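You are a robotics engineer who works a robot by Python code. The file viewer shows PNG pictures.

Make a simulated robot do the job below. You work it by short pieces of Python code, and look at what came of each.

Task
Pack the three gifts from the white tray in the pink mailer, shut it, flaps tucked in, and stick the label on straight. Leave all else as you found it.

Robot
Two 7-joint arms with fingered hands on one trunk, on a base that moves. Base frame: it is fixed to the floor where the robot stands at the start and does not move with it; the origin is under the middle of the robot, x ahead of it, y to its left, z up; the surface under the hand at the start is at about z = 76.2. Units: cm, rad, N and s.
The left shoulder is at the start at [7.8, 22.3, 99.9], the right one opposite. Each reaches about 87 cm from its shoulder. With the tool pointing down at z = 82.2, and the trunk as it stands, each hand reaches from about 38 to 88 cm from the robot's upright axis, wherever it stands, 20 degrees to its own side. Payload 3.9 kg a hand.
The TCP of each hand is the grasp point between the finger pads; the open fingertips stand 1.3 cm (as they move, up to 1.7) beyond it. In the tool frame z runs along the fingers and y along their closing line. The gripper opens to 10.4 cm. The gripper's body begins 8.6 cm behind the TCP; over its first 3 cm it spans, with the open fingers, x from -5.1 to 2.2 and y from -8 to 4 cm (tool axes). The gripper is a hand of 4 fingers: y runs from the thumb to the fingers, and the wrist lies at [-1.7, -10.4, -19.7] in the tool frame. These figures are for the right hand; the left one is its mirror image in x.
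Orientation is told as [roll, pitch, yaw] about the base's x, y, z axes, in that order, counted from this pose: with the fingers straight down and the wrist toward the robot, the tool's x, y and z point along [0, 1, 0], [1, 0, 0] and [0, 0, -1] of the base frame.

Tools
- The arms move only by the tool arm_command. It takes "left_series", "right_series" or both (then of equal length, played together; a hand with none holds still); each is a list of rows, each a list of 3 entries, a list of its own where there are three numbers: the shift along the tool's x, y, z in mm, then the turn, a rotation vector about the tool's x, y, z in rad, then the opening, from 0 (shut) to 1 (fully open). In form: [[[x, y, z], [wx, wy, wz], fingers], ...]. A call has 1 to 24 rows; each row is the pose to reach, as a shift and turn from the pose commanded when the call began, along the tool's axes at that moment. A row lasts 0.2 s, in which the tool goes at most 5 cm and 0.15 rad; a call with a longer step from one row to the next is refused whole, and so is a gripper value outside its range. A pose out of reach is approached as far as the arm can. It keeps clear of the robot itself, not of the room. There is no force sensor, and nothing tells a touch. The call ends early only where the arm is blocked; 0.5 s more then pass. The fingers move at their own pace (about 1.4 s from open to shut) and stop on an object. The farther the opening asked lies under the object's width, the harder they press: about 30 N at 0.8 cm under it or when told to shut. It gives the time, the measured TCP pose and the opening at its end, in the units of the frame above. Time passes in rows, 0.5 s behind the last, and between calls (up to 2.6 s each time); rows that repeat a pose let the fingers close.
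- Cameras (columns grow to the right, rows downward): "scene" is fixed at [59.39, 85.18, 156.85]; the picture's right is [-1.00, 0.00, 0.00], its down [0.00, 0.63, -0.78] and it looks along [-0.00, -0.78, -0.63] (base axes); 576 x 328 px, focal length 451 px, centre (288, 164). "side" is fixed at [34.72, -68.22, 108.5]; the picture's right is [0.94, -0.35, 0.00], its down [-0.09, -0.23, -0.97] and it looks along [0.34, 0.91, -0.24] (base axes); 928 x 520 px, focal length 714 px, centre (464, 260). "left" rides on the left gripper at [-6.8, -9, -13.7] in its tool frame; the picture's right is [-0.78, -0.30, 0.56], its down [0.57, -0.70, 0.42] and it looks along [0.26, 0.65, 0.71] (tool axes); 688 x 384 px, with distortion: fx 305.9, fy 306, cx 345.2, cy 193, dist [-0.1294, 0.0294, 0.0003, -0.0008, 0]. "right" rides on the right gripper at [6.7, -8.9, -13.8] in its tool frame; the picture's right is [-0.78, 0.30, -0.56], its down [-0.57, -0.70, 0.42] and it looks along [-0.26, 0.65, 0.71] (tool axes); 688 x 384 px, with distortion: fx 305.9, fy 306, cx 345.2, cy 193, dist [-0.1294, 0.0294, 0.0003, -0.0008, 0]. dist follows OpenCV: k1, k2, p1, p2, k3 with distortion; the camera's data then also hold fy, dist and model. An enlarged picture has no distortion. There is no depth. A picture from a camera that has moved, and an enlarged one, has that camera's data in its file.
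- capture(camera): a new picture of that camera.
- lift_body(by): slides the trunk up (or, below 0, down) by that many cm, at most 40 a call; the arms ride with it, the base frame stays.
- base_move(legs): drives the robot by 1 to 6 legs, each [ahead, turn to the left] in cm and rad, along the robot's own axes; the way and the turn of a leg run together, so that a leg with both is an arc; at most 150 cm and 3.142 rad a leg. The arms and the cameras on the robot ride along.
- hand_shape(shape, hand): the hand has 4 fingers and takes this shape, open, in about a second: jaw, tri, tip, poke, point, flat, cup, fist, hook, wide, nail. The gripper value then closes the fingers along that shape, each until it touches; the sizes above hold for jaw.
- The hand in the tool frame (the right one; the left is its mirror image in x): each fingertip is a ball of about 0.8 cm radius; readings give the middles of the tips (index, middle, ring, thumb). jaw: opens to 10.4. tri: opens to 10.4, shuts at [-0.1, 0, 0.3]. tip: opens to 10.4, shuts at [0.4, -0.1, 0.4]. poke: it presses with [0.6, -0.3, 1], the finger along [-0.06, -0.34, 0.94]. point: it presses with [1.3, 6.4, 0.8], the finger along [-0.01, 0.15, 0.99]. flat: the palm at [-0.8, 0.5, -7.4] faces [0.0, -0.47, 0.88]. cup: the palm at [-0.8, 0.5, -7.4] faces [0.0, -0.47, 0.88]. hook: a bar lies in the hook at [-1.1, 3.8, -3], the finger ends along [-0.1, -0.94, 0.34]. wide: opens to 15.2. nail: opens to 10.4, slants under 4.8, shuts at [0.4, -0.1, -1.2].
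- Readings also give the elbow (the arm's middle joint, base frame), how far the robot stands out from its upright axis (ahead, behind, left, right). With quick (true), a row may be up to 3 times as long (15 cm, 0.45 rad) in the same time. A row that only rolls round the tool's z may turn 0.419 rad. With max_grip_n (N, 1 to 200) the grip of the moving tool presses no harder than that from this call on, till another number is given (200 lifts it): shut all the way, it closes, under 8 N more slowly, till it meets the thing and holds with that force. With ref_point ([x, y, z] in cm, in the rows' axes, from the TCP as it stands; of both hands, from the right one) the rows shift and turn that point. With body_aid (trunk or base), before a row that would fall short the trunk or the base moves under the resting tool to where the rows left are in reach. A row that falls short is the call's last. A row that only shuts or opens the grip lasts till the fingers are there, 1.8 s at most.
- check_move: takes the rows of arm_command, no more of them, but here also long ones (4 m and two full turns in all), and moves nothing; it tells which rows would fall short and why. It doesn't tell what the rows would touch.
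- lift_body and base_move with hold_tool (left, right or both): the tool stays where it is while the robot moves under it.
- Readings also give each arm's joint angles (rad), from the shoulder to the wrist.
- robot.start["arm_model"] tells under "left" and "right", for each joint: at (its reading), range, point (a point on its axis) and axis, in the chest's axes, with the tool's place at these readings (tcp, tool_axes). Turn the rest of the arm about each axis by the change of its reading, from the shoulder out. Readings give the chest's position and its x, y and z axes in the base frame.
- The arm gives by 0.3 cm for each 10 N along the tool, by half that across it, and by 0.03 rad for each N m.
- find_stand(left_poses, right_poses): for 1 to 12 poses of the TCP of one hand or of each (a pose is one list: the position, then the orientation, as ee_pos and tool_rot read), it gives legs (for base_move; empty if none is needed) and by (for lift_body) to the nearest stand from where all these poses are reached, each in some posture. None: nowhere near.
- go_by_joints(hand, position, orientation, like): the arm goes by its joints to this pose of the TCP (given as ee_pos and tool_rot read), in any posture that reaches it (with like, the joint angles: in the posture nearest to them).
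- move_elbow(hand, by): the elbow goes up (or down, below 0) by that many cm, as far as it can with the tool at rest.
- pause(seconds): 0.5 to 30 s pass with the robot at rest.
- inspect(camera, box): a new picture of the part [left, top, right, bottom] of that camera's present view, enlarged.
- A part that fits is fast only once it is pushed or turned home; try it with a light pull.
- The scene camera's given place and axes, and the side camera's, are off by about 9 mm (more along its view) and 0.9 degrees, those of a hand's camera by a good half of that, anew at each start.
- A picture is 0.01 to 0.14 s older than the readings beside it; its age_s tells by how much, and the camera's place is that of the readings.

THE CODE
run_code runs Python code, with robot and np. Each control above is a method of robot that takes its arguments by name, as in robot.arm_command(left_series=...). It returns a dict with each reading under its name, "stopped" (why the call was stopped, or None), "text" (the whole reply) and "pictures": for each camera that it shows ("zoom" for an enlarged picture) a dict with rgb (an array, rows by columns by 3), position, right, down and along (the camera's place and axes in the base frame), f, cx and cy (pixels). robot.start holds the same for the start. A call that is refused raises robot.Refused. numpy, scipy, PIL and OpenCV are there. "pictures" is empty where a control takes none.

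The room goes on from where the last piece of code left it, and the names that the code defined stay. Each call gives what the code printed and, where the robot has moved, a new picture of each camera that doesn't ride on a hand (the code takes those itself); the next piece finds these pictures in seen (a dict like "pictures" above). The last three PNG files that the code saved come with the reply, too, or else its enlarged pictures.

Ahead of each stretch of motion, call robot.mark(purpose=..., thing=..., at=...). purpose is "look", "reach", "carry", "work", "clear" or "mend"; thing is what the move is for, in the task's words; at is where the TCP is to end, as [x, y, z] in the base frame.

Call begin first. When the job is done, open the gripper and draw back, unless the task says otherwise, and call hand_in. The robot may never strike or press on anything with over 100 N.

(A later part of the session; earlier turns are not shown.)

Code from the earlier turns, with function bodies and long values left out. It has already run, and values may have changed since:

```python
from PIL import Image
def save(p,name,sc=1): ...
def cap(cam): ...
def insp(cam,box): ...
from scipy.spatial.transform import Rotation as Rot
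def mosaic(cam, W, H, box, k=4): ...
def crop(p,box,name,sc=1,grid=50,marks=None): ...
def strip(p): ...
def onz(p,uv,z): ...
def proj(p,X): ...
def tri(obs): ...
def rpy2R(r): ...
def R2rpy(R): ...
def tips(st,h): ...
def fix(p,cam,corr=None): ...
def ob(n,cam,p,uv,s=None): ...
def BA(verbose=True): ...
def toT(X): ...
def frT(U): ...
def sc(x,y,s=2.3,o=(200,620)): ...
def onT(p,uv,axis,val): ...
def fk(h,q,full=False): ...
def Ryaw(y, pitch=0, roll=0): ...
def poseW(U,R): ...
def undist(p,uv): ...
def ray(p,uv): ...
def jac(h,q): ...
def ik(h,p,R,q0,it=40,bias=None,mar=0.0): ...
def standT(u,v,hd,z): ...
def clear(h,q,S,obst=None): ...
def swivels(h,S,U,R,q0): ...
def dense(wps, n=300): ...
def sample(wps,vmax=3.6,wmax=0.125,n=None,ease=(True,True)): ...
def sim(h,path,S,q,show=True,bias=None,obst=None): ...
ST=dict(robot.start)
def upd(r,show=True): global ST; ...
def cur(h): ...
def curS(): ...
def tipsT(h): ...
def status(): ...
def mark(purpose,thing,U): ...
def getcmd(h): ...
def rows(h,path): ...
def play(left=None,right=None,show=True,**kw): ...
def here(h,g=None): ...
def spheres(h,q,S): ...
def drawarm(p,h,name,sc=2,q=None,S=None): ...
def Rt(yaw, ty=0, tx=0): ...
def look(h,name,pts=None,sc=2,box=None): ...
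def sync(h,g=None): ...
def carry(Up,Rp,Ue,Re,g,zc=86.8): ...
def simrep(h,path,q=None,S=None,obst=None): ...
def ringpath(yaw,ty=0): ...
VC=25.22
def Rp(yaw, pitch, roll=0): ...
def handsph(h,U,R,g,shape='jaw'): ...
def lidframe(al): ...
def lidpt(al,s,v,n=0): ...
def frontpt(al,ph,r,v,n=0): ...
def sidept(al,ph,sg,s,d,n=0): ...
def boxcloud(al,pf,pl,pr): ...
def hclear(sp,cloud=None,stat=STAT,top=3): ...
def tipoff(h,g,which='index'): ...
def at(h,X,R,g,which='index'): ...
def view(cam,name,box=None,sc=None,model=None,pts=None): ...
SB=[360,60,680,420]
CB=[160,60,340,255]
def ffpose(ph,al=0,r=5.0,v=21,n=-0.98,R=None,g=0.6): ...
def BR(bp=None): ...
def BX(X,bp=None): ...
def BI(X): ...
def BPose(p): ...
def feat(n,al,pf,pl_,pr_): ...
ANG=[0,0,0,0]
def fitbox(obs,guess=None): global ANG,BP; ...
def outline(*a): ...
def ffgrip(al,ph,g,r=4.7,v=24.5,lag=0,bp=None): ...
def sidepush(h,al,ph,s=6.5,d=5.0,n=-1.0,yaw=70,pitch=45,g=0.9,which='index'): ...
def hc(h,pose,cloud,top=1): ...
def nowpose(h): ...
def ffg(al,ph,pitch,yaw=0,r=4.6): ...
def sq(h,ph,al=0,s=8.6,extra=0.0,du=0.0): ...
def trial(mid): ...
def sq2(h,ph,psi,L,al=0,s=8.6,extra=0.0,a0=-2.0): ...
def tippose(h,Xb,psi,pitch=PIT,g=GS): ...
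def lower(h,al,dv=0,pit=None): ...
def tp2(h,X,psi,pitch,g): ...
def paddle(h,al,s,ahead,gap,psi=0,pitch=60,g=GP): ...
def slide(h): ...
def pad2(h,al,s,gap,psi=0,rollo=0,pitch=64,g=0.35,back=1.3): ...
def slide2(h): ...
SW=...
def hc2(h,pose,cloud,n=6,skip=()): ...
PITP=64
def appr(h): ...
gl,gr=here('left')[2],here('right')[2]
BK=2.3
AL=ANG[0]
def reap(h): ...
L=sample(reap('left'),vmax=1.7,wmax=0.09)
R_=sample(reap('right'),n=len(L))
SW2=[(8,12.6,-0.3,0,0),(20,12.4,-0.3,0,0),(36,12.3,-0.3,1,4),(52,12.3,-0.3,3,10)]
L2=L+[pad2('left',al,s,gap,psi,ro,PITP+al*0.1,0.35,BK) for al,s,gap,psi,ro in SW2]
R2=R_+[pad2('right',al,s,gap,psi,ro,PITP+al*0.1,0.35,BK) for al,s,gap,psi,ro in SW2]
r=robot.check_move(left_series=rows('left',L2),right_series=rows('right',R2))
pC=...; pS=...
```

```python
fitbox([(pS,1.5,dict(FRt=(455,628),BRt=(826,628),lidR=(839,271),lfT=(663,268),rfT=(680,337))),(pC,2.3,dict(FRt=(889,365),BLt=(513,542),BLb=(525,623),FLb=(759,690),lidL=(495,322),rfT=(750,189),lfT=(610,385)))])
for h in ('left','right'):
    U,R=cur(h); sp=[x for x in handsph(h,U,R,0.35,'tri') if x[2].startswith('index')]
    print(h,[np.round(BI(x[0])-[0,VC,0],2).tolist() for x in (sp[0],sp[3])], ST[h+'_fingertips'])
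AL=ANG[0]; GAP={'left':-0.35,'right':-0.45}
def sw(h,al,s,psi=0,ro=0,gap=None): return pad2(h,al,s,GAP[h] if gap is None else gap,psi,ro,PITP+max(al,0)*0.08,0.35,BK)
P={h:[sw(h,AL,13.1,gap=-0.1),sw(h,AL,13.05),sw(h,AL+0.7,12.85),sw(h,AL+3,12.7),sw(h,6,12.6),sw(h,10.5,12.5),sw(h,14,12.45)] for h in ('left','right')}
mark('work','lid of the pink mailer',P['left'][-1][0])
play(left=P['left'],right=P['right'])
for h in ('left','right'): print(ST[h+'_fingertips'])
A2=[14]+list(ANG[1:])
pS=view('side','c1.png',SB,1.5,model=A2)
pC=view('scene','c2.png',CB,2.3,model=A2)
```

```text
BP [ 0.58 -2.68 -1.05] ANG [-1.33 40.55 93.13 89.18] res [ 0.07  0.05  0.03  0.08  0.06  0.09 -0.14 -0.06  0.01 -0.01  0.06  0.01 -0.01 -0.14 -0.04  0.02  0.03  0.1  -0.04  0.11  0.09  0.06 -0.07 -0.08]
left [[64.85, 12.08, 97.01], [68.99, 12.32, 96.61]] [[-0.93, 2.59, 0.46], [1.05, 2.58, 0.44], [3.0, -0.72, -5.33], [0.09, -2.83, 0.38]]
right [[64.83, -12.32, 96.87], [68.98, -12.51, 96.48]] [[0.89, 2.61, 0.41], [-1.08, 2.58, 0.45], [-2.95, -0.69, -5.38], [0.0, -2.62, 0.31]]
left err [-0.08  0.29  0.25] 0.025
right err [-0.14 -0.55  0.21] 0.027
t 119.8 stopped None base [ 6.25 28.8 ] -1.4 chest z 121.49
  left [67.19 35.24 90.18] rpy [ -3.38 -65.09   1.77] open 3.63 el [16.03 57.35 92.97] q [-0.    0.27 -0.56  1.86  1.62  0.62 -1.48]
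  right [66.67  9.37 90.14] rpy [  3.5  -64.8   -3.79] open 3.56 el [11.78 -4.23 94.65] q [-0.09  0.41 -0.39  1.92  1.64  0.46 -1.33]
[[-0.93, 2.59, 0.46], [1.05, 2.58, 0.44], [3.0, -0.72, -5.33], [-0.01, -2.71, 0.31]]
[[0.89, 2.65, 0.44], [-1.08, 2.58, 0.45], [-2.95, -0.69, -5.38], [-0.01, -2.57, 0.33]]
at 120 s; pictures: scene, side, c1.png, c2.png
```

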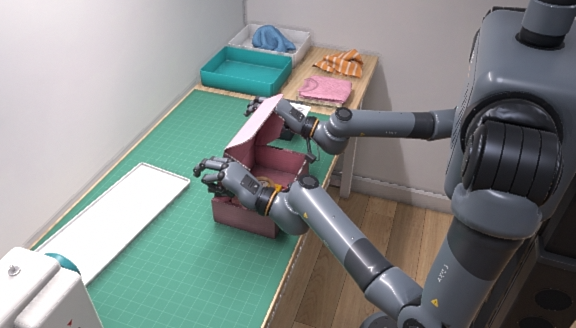

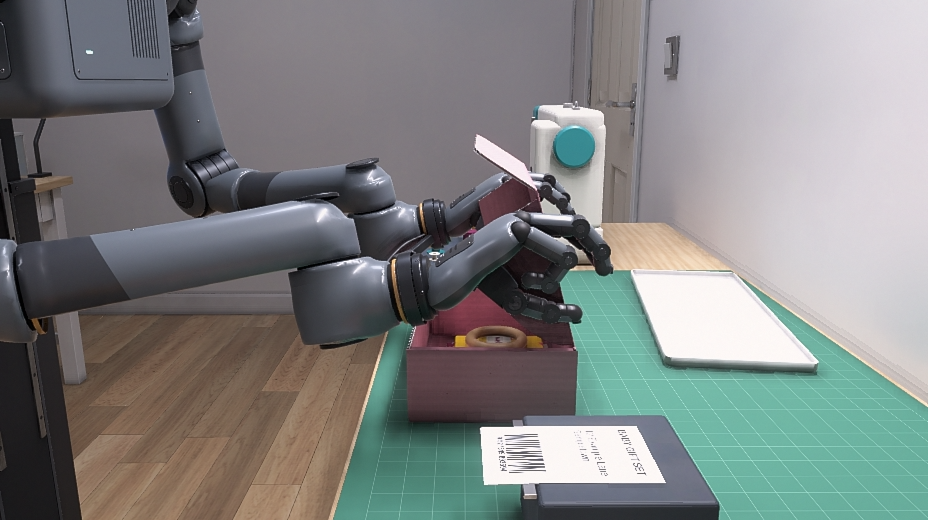

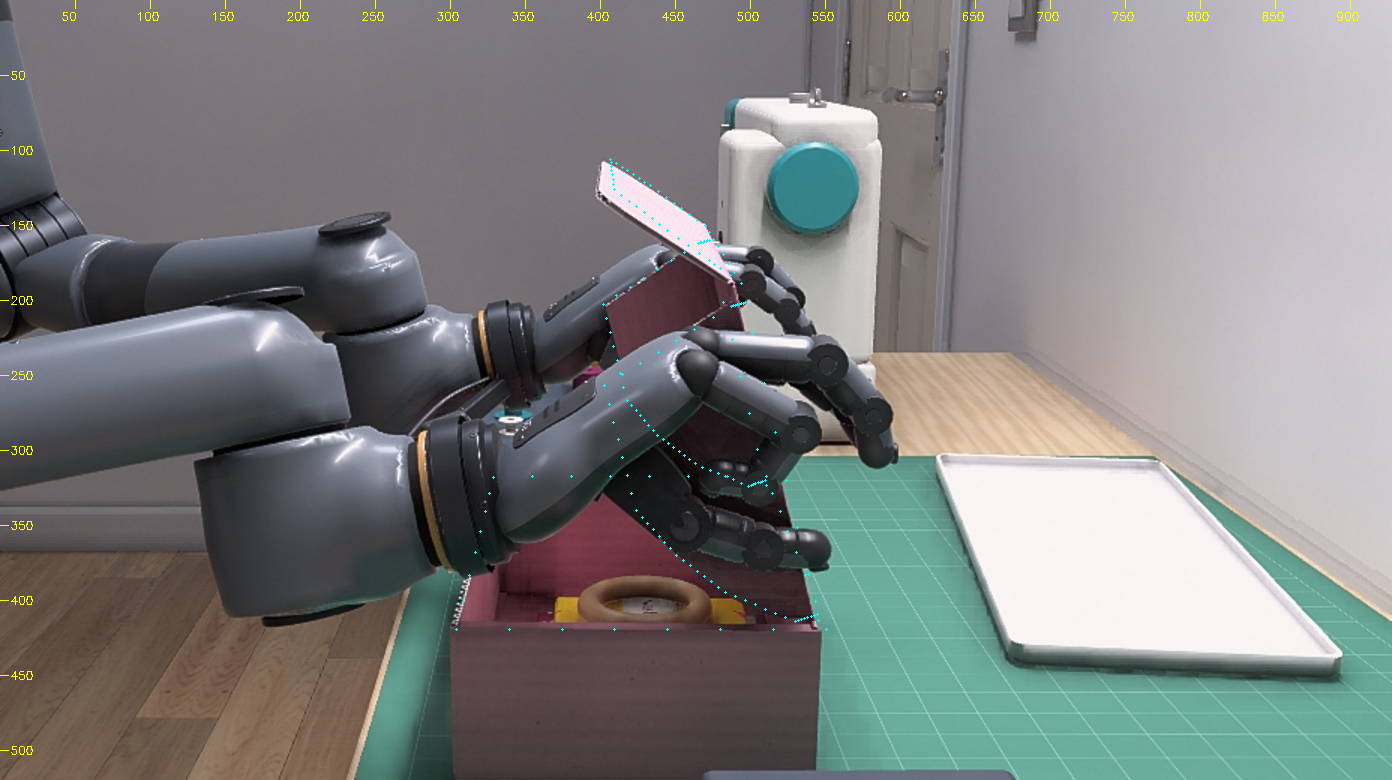

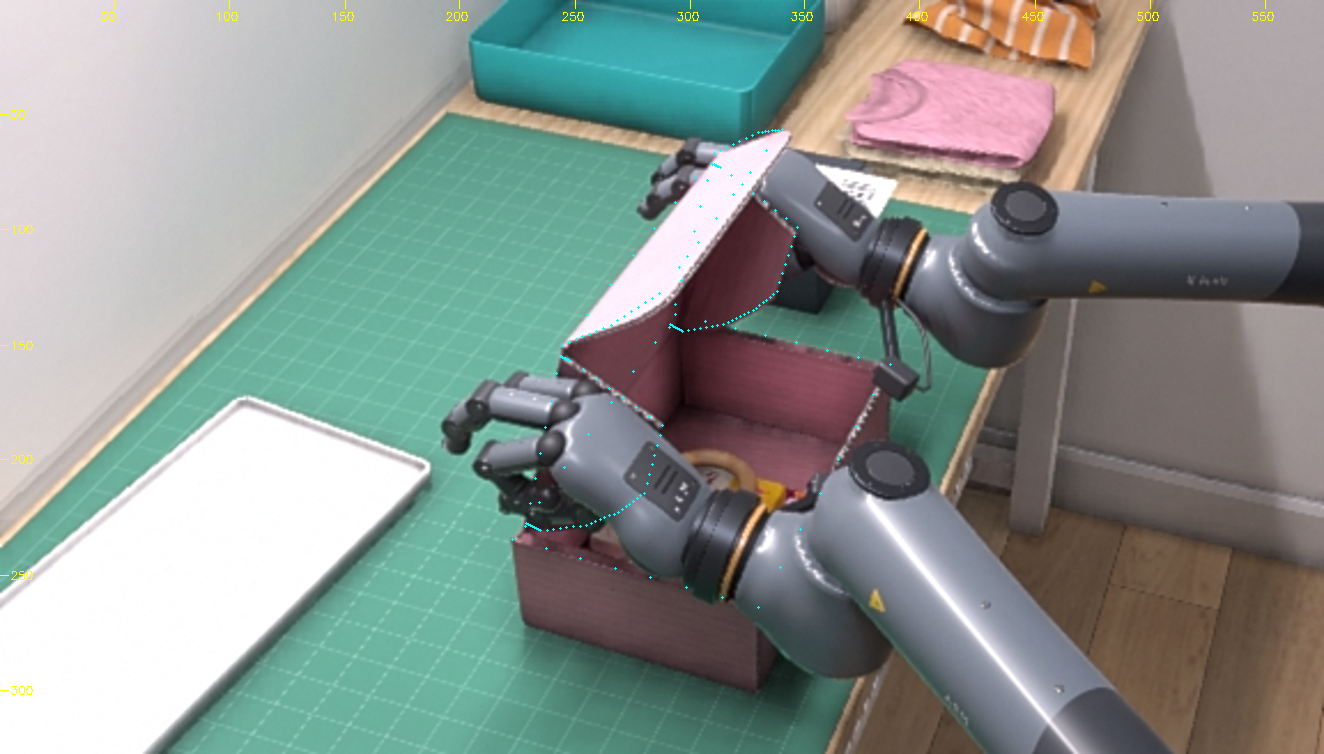

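```python
view('left','l.png',None,1.8,model=A2); view('right','r.png',None,1.8,model=A2)
for h in ('left','right'):
    U,R=cur(h); print(h,(Rot.from_matrix(R@here(h)[1].T).as_rotvec()*57.3).round(2), hc2(h,(U,R,0.35),boxcloud(*A2),5))
```

```text
left [-1.42  0.02 -0.25] [(-0.1, 'palm', 'lf'), (-0.0, 'index', 'lf'), (0.1, 'thumb', 'lf'), (0.5, 'index', 'lid'), (1.1, 'thumb_tip', 'lf')]
right [1.49 0.26 0.42] [(-0.3, 'palm', 'rf'), (-0.1, 'thumb', 'rf'), (0.0, 'index', 'rf'), (0.5, 'index', 'lid'), (1.2, 'thumb', 'lid')]
at 120 s; pictures: l.png, r.png
```

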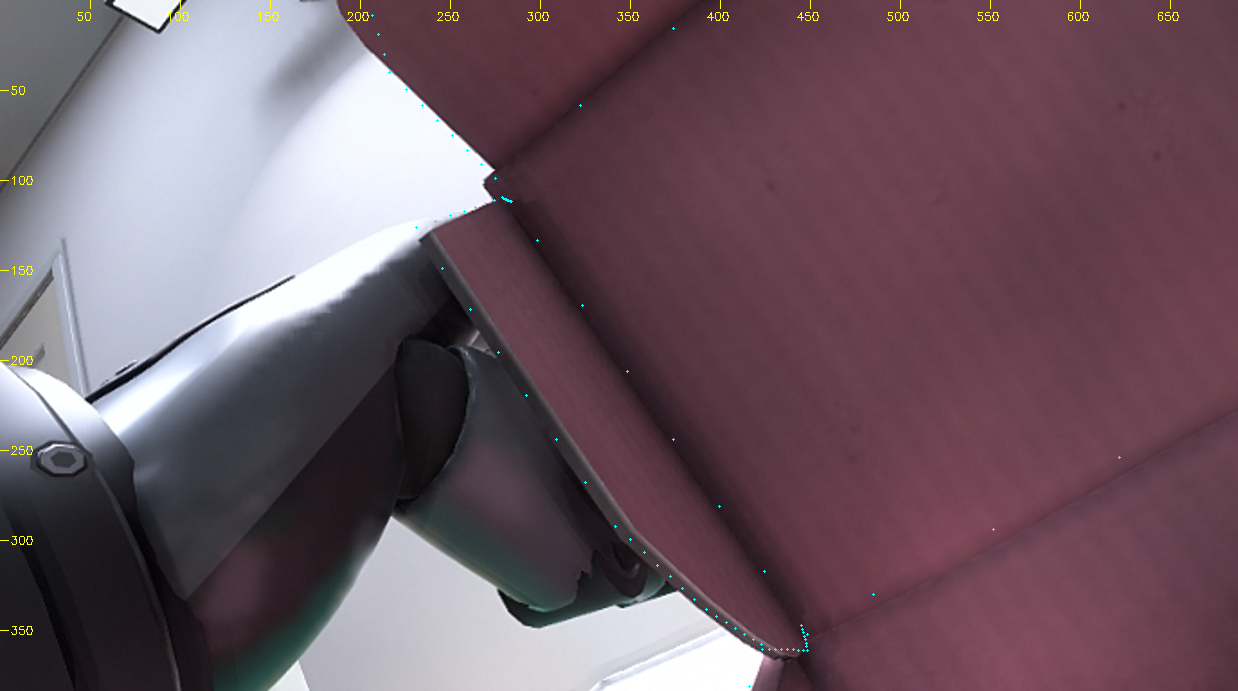

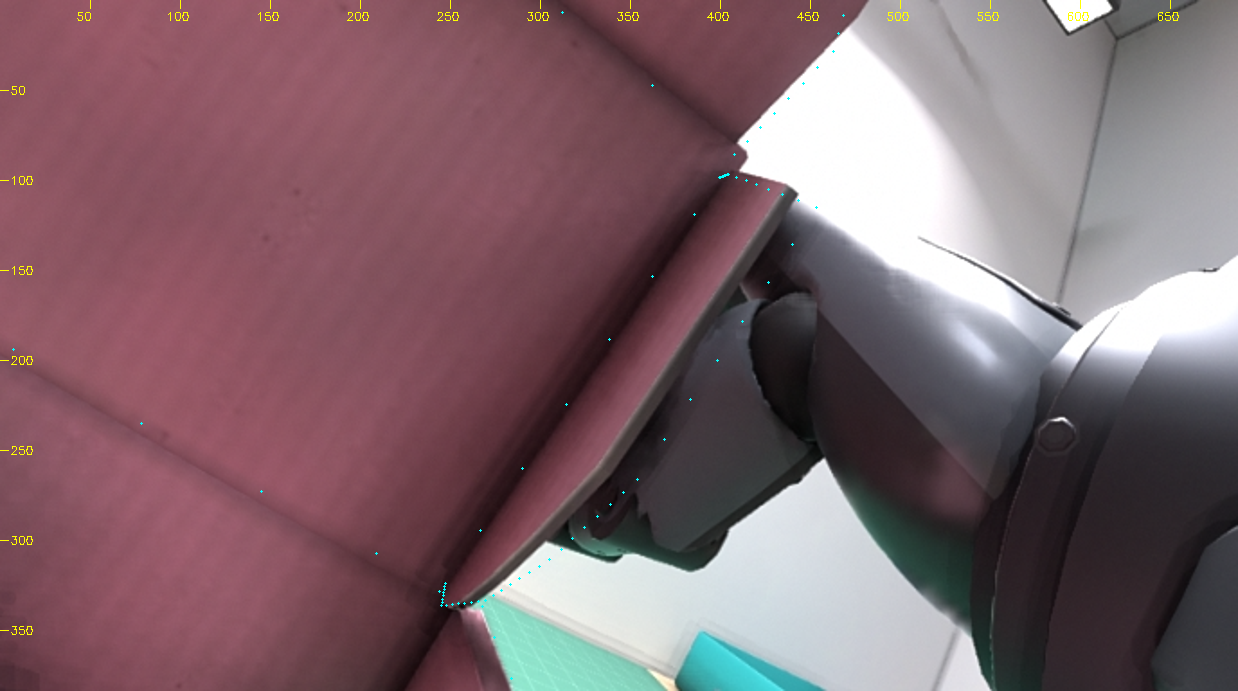

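```python
P={h:[sw(h,a,s,psi,ro) for a,s,psi,ro in [(17,12.45,0,0),(22,12.42,0,0),(27,12.4,0,0.5),(32,12.4,0,1.5),(36,12.4,0.3,2.8),(38,12.4,0.5,3.5)]] for h in ('left','right')}
mark('work','lid of the pink mailer',P['left'][-1][0])
play(left=P['left'],right=P['right'])
A2=[38,41,93,93]
for h in ('left','right'):
    U,R=cur(h); print(h,(Rot.from_matrix(R@here(h)[1].T).as_rotvec()*57.3).round(2), hc2(h,(U,R,0.35),boxcloud(*A2),9))
pS=view('side','c1.png',SB,1.5,model=A2)
pC=view('scene','c2.png',CB,2.3,model=A2)
```

```text
left err [0.12 0.45 0.15] 0.023
right err [ 0.05 -0.49  0.07] 0.029
t 121.5 stopped None base [ 6.25 28.8 ] -1.4 chest z 121.48
  left [62.98 35.79 87.96] rpy [  5.9  -67.32  -7.28] open 3.59 el [13.3  58.91 93.62] q [-0.09  0.34 -0.67  1.89  1.44  0.7  -1.36]
  right [62.44  9.2  87.88] rpy [ -4.87 -67.04   4.29] open 3.44 el [ 8.91 -5.79 95.47] q [-0.18  0.49 -0.5   1.94  1.38  0.58 -1.14]
left [-1.24 -0.38 -0.31] [(0.1, 'index', 'lf'), (0.3, 'palm', 'lf'), (0.6, 'index', 'lid'), (0.6, 'thumb', 'lf'), (1.0, 'thumb', 'wl'), (1.2, 'thumb_tip', 'wl'), (1.5, 'index', 'ff'), (1.7, 'index_tip', 'lid'), (1.8, 'index_tip', 'lf')]
right [ 1.6  -0.11  0.35] [(0.1, 'index', 'rf'), (0.3, 'palm', 'rf'), (0.4, 'index', 'lid'), (0.5, 'thumb', 'rf'), (0.9, 'thumb', 'wr'), (1.1, 'thumb_tip', 'wr'), (1.4, 'index', 'ff'), (1.5, 'index_tip', 'lid'), (1.7, 'index_tip', 'rf')]
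at 121 s; pictures: scene, side, c1.png, c2.png
```

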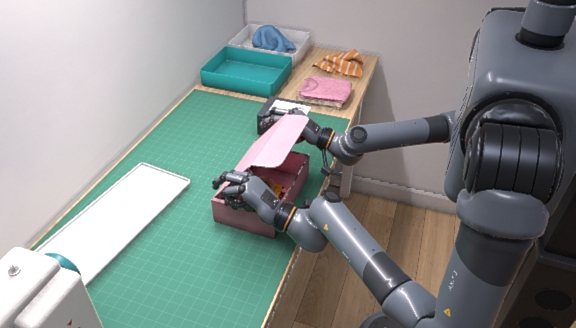

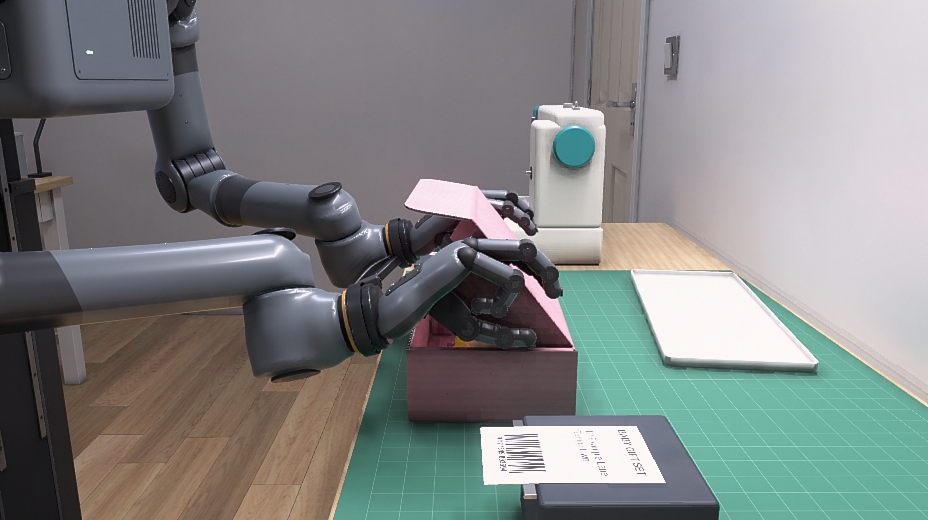

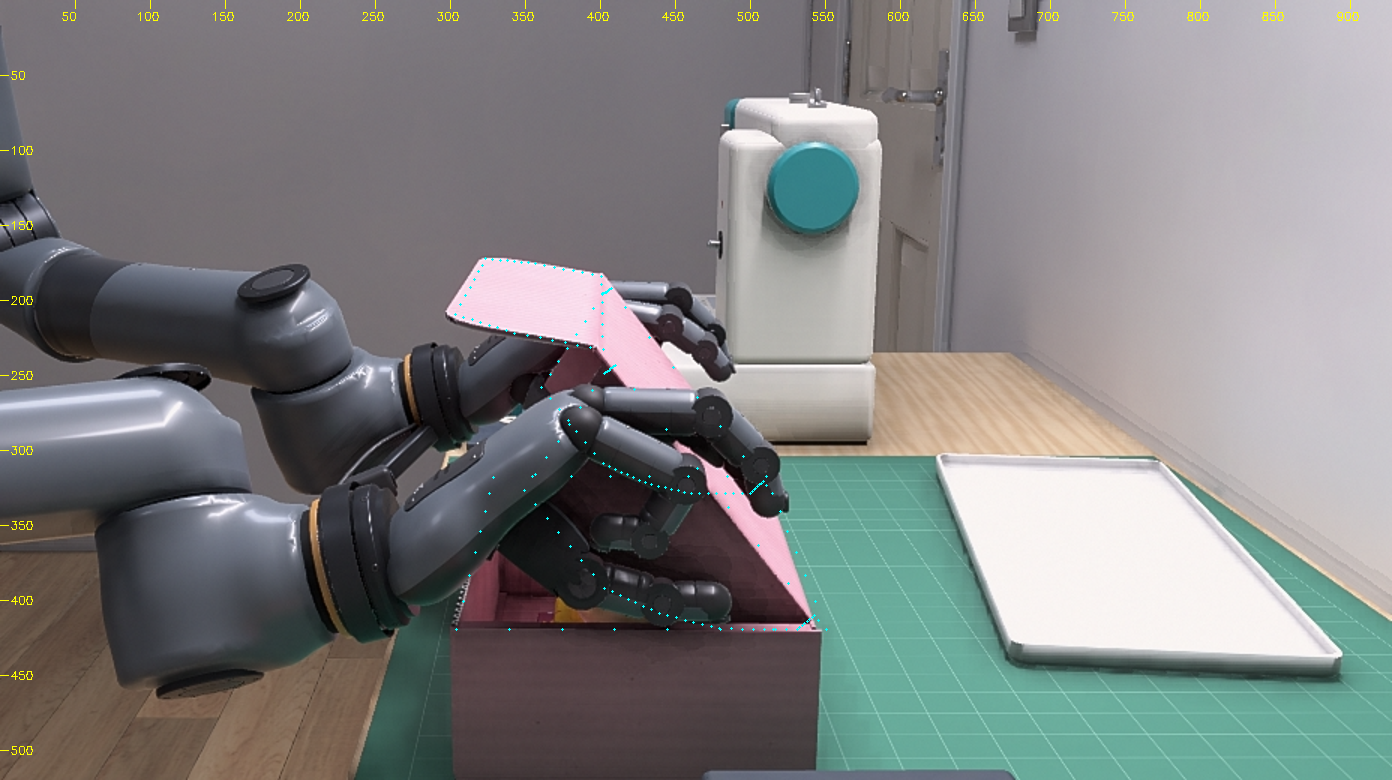

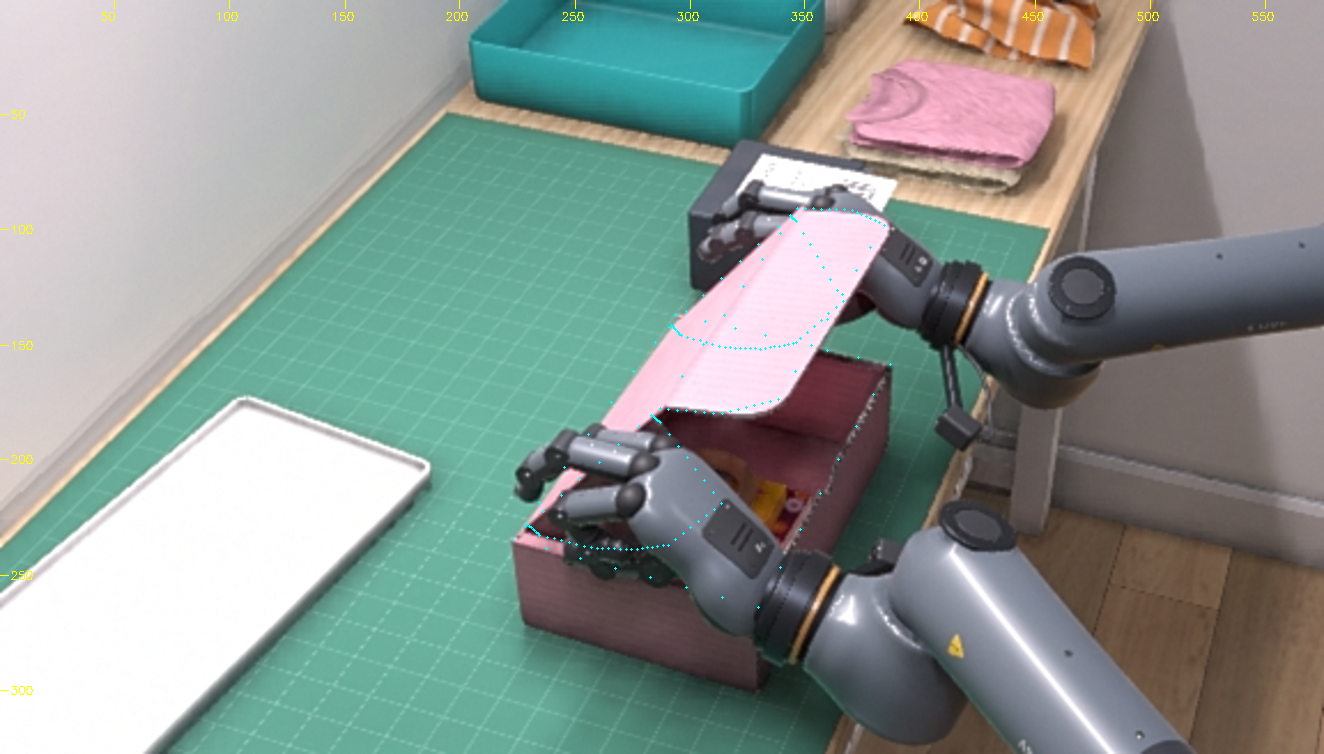

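```python
for al in (15,25,30,35,40,45,50,55,60,70):
    P_=boxcloud(al,41,90,90)['rf']; k=P_[:,2].argmin(); ins=P_[P_[:,2]<83.7]
    print(al,'lowest',P_[k].round(2),'n inside',len(ins), 'u range',(ins[:,0].min().round(1),ins[:,0].max().round(1)) if len(ins) else None)
view('left','l.png',None,1.8,model=A2); view('right','r.png',None,1.8,model=A2)
p=fix(insp('side',[400,300,600,380]),'side'); Image.fromarray(p['rgb']).save('z.png')
```

```text
15 lowest [65.13 14.27 83.58] n inside 2 u range (np.float64(65.1), np.float64(65.5))
25 lowest [65.16 14.27 83.41] n inside 3 u range (np.float64(64.6), np.float64(65.5))
30 lowest [65.18 14.27 83.32] n inside 6 u range (np.float64(63.2), np.float64(65.5))
35 lowest [65.22 14.27 83.24] n inside 13 u range (np.float64(61.0), np.float64(65.5))
40 lowest [63.26 14.27 83.05] n inside 23 u range (np.float64(59.6), np.float64(65.6))
45 lowest [63.32 14.27 82.8 ] n inside 47 u range (np.float64(57.4), np.float64(65.6))
50 lowest [60.59 14.27 82.31] n inside 70 u range (np.float64(55.9), np.float64(65.6))
55 lowest [60.73 14.27 81.83] n inside 104 u range (np.float64(54.7), np.float64(65.6))
60 lowest [59.47 14.27 81.27] n inside 149 u range (np.float64(53.0), np.float64(65.7))
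70 lowest [57.31 14.27 79.84] n inside 257 u range (np.float64(52.1), np.float64(65.8))
at 121 s; pictures: l.png, r.png, z.png
```

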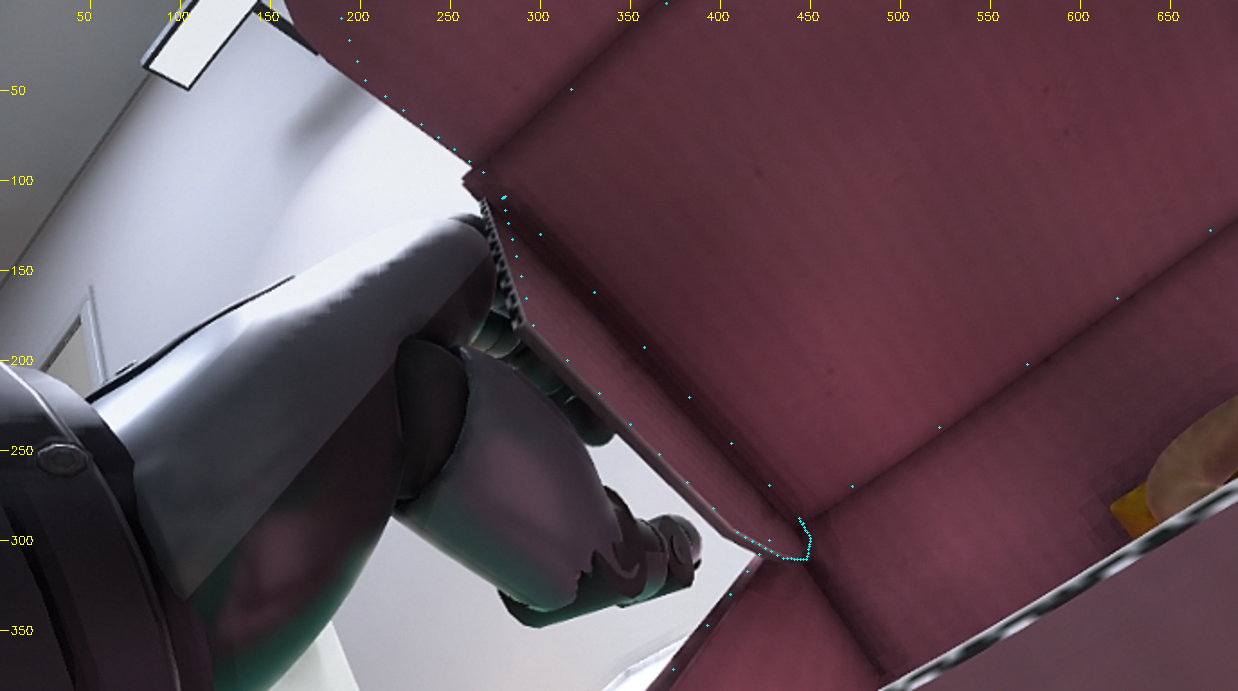

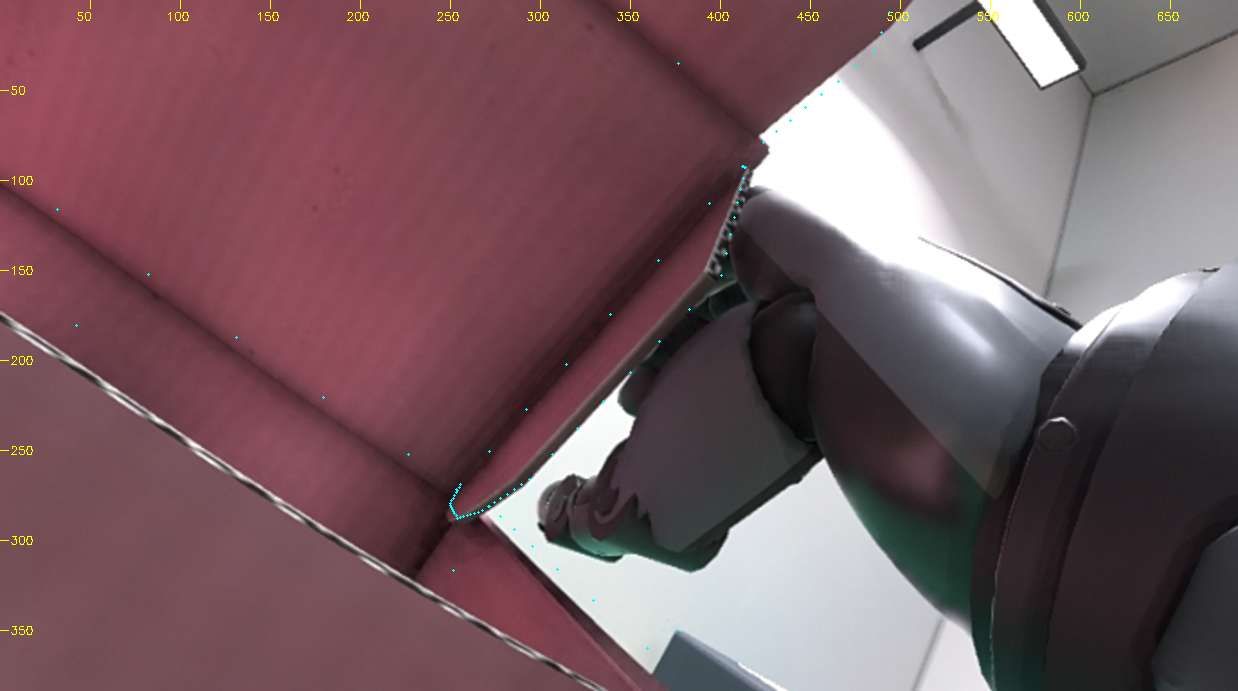

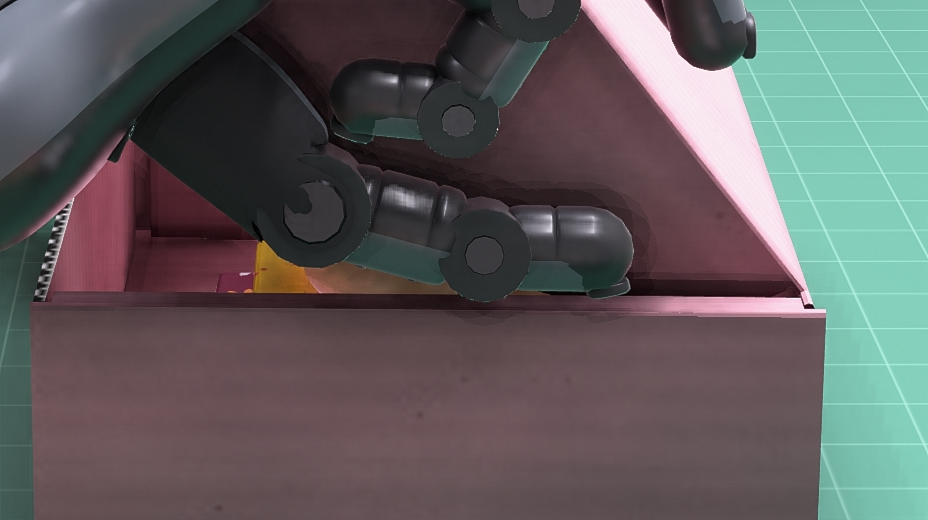

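```python
def sw(h,al,s,psi=0,ro=0,gap=None,pit=None): return pad2(h,al,s,GAP[h] if gap is None else gap,psi,ro,min(67,PITP+max(al,0)*0.08) if pit is None else pit,0.35,BK)
SEQ=[(41,12.4,0.8,4.5),(45.5,12.4,1.3,6.2),(50,12.4,2,7.7),(54.5,12.4,2.7,8.7),(58.5,12.4,3.3,9.3),(61,12.4,3.7,9.5),(62,12.4,3.8,9.5)]
P={h:[sw(h,*w) for w in SEQ] for h in ('left','right')}
for w in SEQ: print(w[0],hc2('right',sw('right',*w,gap=0.1),boxcloud(w[0],41,90,90),9))
r=robot.check_move(left_series=rows('left',P['left']),right_series=rows('right',P['right'])); print(r['text'][:100])
p=P['right'][-1]; print([ (np.round(x[0],1),x[2]) for x in handsph('right',p[0],p[1],p[2],'tri') if x[2] in('wrist','cam')])
```

```text
41 [(-0.1, 'index', 'rf'), (0.1, 'palm', 'rf'), (0.3, 'index', 'lid'), (0.3, 'thumb', 'rf'), (0.7, 'thumb', 'wr'), (0.9, 'thumb_tip', 'wr'), (1.3, 'index_tip', 'lid'), (1.4, 'index', 'ff'), (1.4, 'index_tip', 'rf')]
45.5 [(-0.1, 'index', 'rf'), (0.2, 'palm', 'rf'), (0.3, 'index', 'lid'), (0.6, 'thumb', 'rf'), (0.6, 'thumb', 'wr'), (0.8, 'thumb_tip', 'wr'), (1.0, 'index_tip', 'lid'), (1.1, 'index_tip', 'rf'), (1.3, 'index', 'ff')]
50 [(-0.1, 'index', 'rf'), (0.3, 'index', 'lid'), (0.3, 'thumb', 'wr'), (0.4, 'palm', 'rf'), (0.8, 'index_tip', 'lid'), (0.9, 'index_tip', 'rf'), (0.9, 'thumb', 'rf'), (0.9, 'thumb_tip', 'wr'), (1.1, 'index', 'ff')]
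54.5 [(-0.0, 'index', 'rf'), (0.2, 'thumb', 'wr'), (0.3, 'index', 'lid'), (0.5, 'palm', 'rf'), (0.7, 'index_tip', 'lid'), (0.7, 'index_tip', 'rf'), (1.0, 'index', 'ff'), (1.0, 'thumb_tip', 'wr'), (1.2, 'thumb', 'rf')]
58.5 [(-0.0, 'index', 'rf'), (0.3, 'index', 'lid'), (0.3, 'thumb', 'wr'), (0.7, 'index_tip', 'rf'), (0.7, 'palm', 'rf'), (0.8, 'index_tip', 'lid'), (0.9, 'index', 'ff'), (1.0, 'thumb_tip', 'wr'), (1.2, 'palm', 'ff')]
61 [(-0.0, 'index', 'rf'), (0.3, 'index', 'lid'), (0.3, 'thumb', 'wr'), (0.7, 'index_tip', 'rf'), (0.8, 'index_tip', 'lid'), (0.8, 'palm', 'rf'), (0.8, 'thumb', 'front'), (0.9, 'index', 'ff'), (1.0, 'thumb_tip', 'wr')]
62 [(-0.0, 'index', 'rf'), (0.3, 'index', 'lid'), (0.4, 'thumb', 'wr'), (0.6, 'thumb', 'front'), (0.7, 'index_tip', 'rf'), (0.8, 'palm', 'rf'), (0.9, 'index', 'ff'), (0.9, 'index_tip', 'lid'), (1.0, 'thumb_tip', 'wr')]
every row is in reach
left fingertips at the last pose, as now bent (base frame): [[69.0, 11.0, 86.0
[(array([37. ,  6.3, 82.7]), 'wrist'), (array([41.8, 14.7, 80.2]), 'cam')]
at 121 s; pictures: scene, side
```

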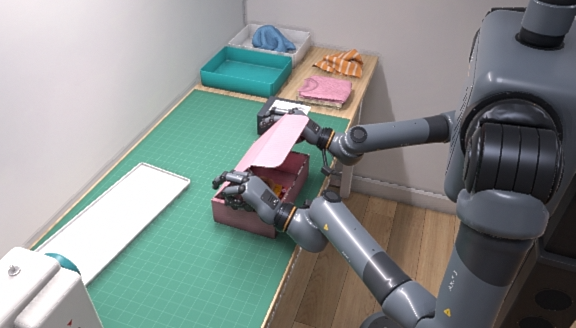

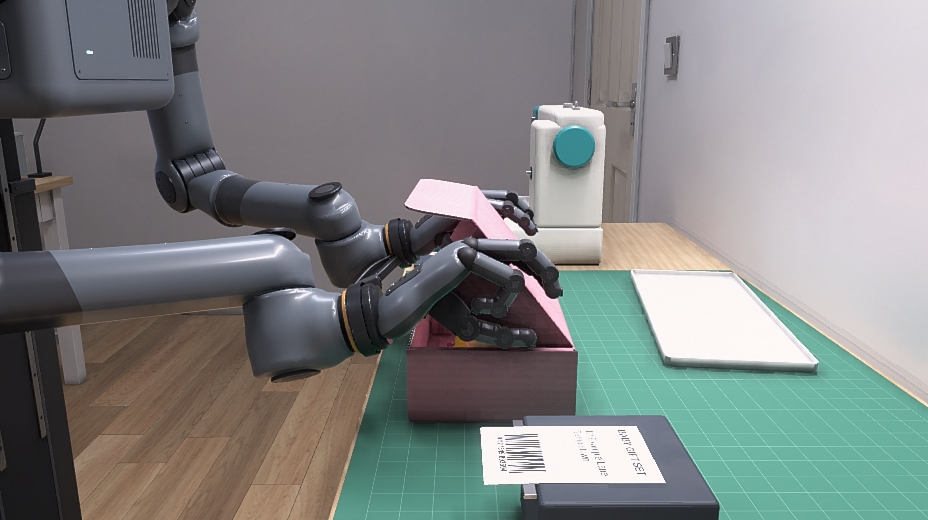

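```python
SEQ=[(41,12.4,0.8,4.5),(45.5,12.4,1.3,6.5),(50,12.4,2,9.0),(54.5,12.4,2.7,10.8),(58.5,12.4,3.3,11.7),(61,12.4,3.7,12),(62,12.4,3.8,12)]
P={h:[sw(h,*w) for w in SEQ] for h in ('left','right')}
mark('work','lid of the pink mailer',P['left'][-1][0])
play(left=P['left'],right=P['right'])
A2=[62,41,90,90]
for h in ('left','right'):
    U,R=cur(h); print(h,(Rot.from_matrix(R@here(h)[1].T).as_rotvec()*57.3).round(2), hc2(h,(U,R,0.35),boxcloud(*A2),9))
pS=view('side','c1.png',SB,1.5,model=A2)
pC=view('scene','c2.png',CB,2.3,model=A2)
```

```text
left err [0.08 0.29 0.26] 0.023
right err [-0.04 -0.55  0.08] 0.026
t 123.3 stopped None base [ 6.25 28.8 ] -1.4 chest z 121.52
  left [59.68 36.31 84.33] rpy [ 25.32 -64.11 -28.54] open 3.55 el [11.66 61.09 94.24] q [-0.13  0.43 -0.74  1.87  1.33  0.71 -1.34]
  right [59.07  8.59 84.15] rpy [-25.04 -64.29  26.06] open 3.55 el [ 7.82 -8.42 97.13] q [-0.22  0.6  -0.6   1.9   1.23  0.65 -1.07]
left [-1.22 -0.01 -0.57] [(-0.0, 'index', 'lf'), (0.3, 'index', 'lid'), (0.5, 'thumb', 'wl'), (0.7, 'index_tip', 'lf'), (0.8, 'palm', 'lf'), (0.9, 'index', 'ff'), (1.0, 'index_tip', 'lid'), (1.0, 'thumb', 'front'), (1.1, 'palm', 'ff')]
right [ 1.4  -0.16  0.45] [(0.2, 'index', 'rf'), (0.4, 'index', 'lid'), (0.7, 'thumb', 'wr'), (0.8, 'index_tip', 'rf'), (0.9, 'index', 'ff'), (0.9, 'thumb', 'front'), (1.0, 'index_tip', 'lid'), (1.0, 'palm', 'rf'), (1.1, 'palm', 'ff')]
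at 123 s; pictures: scene, side, c1.png, c2.png
```

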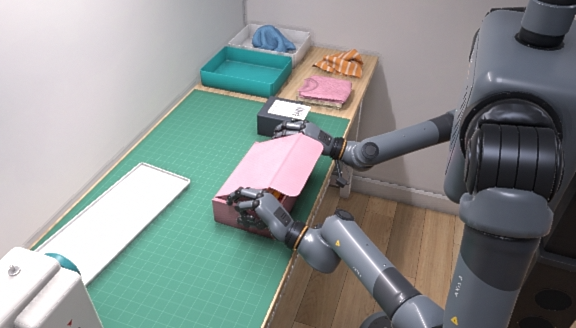

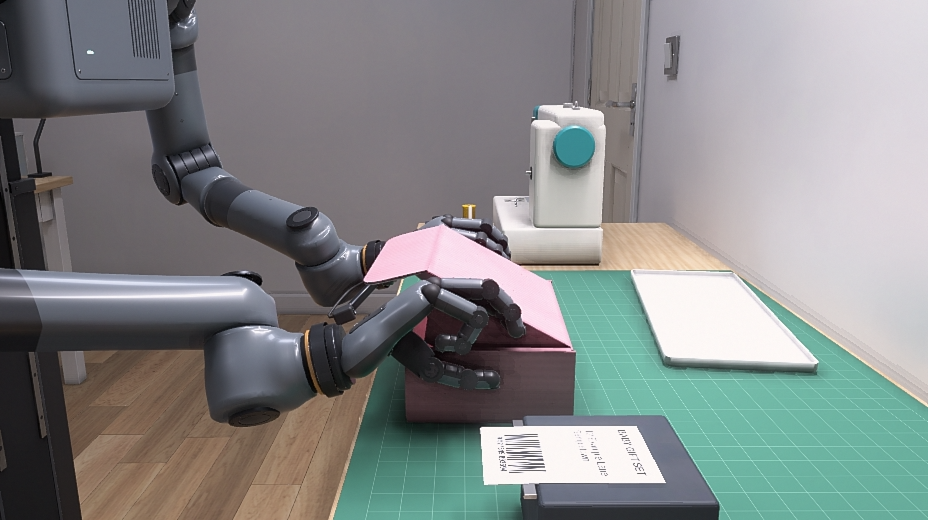

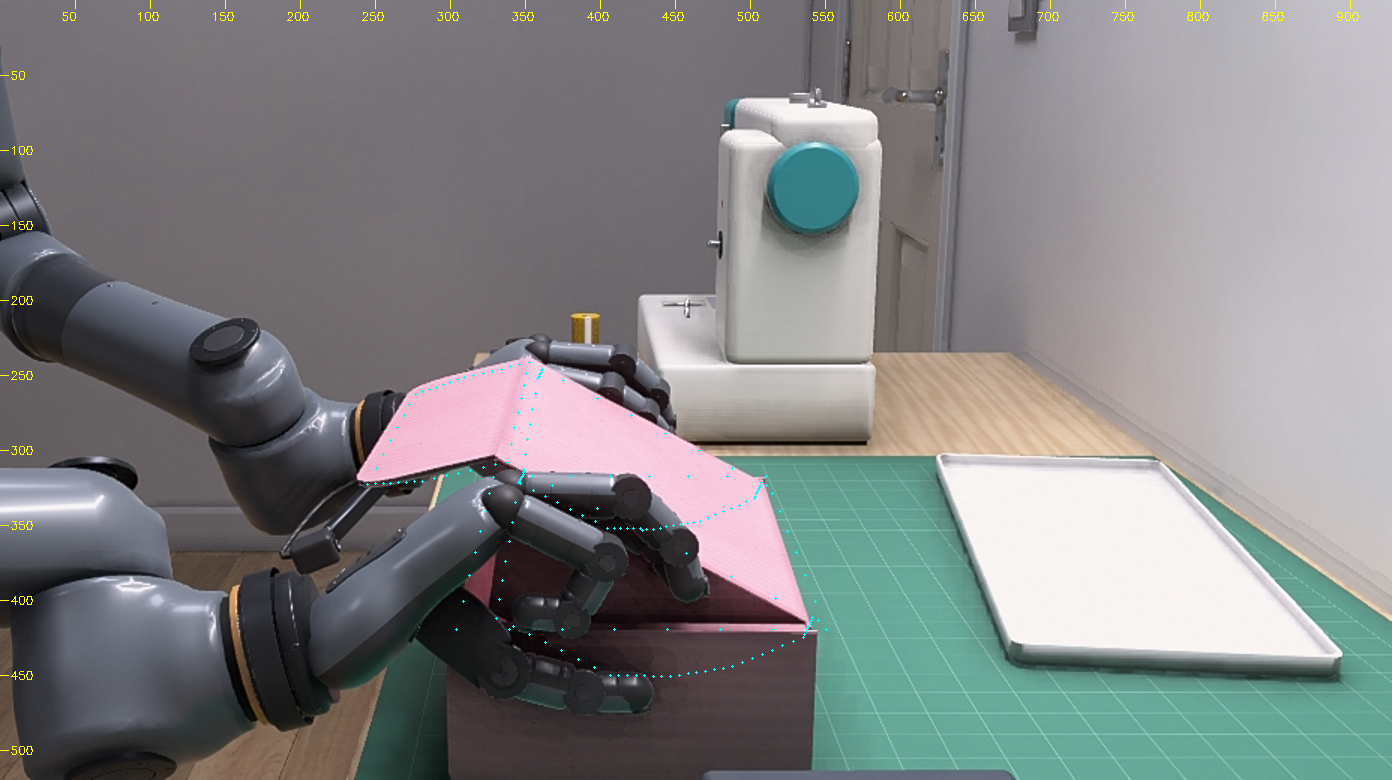

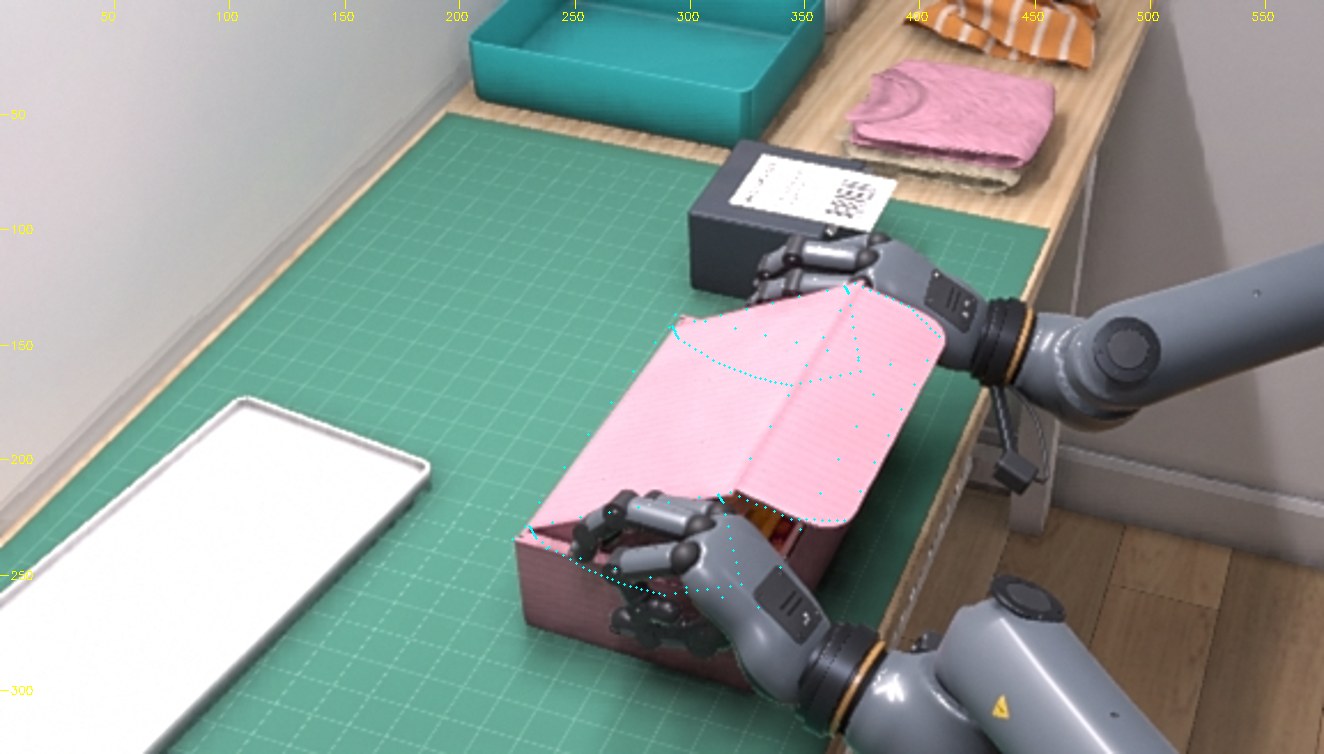

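```python
P={h:[sw(h,62,12.4,3.8,12,gap=g_) for g_ in (0.1,0.75)] for h in ('left','right')}
mark('clear','lid of the pink mailer',P['left'][-1][0])
play(left=P['left'],right=P['right'])
pS=view('side','c1.png',SB,1.5,model=A2)
pC=view('scene','c2.png',CB,2.3,model=A2)
```

```text
left err [ 0.02 -0.15  0.11] 0.003
right err [-0.07  0.17 -0.01] 0.002
t 124.2 stopped None base [ 6.25 28.8 ] -1.4 chest z 121.51
  left [59.64 36.96 84.18] rpy [ 27.62 -63.43 -29.86] open 3.47 el [11.59 61.59 94.57] q [-0.14  0.44 -0.73  1.88  1.32  0.71 -1.36]
  right [59.01  8.11 84.06] rpy [-27.62 -63.43  27.89] open 3.61 el [ 7.66 -8.19 96.94] q [-0.23  0.6  -0.59  1.9   1.22  0.65 -1.08]
at 124 s; pictures: scene, side, c1.png, c2.png
```

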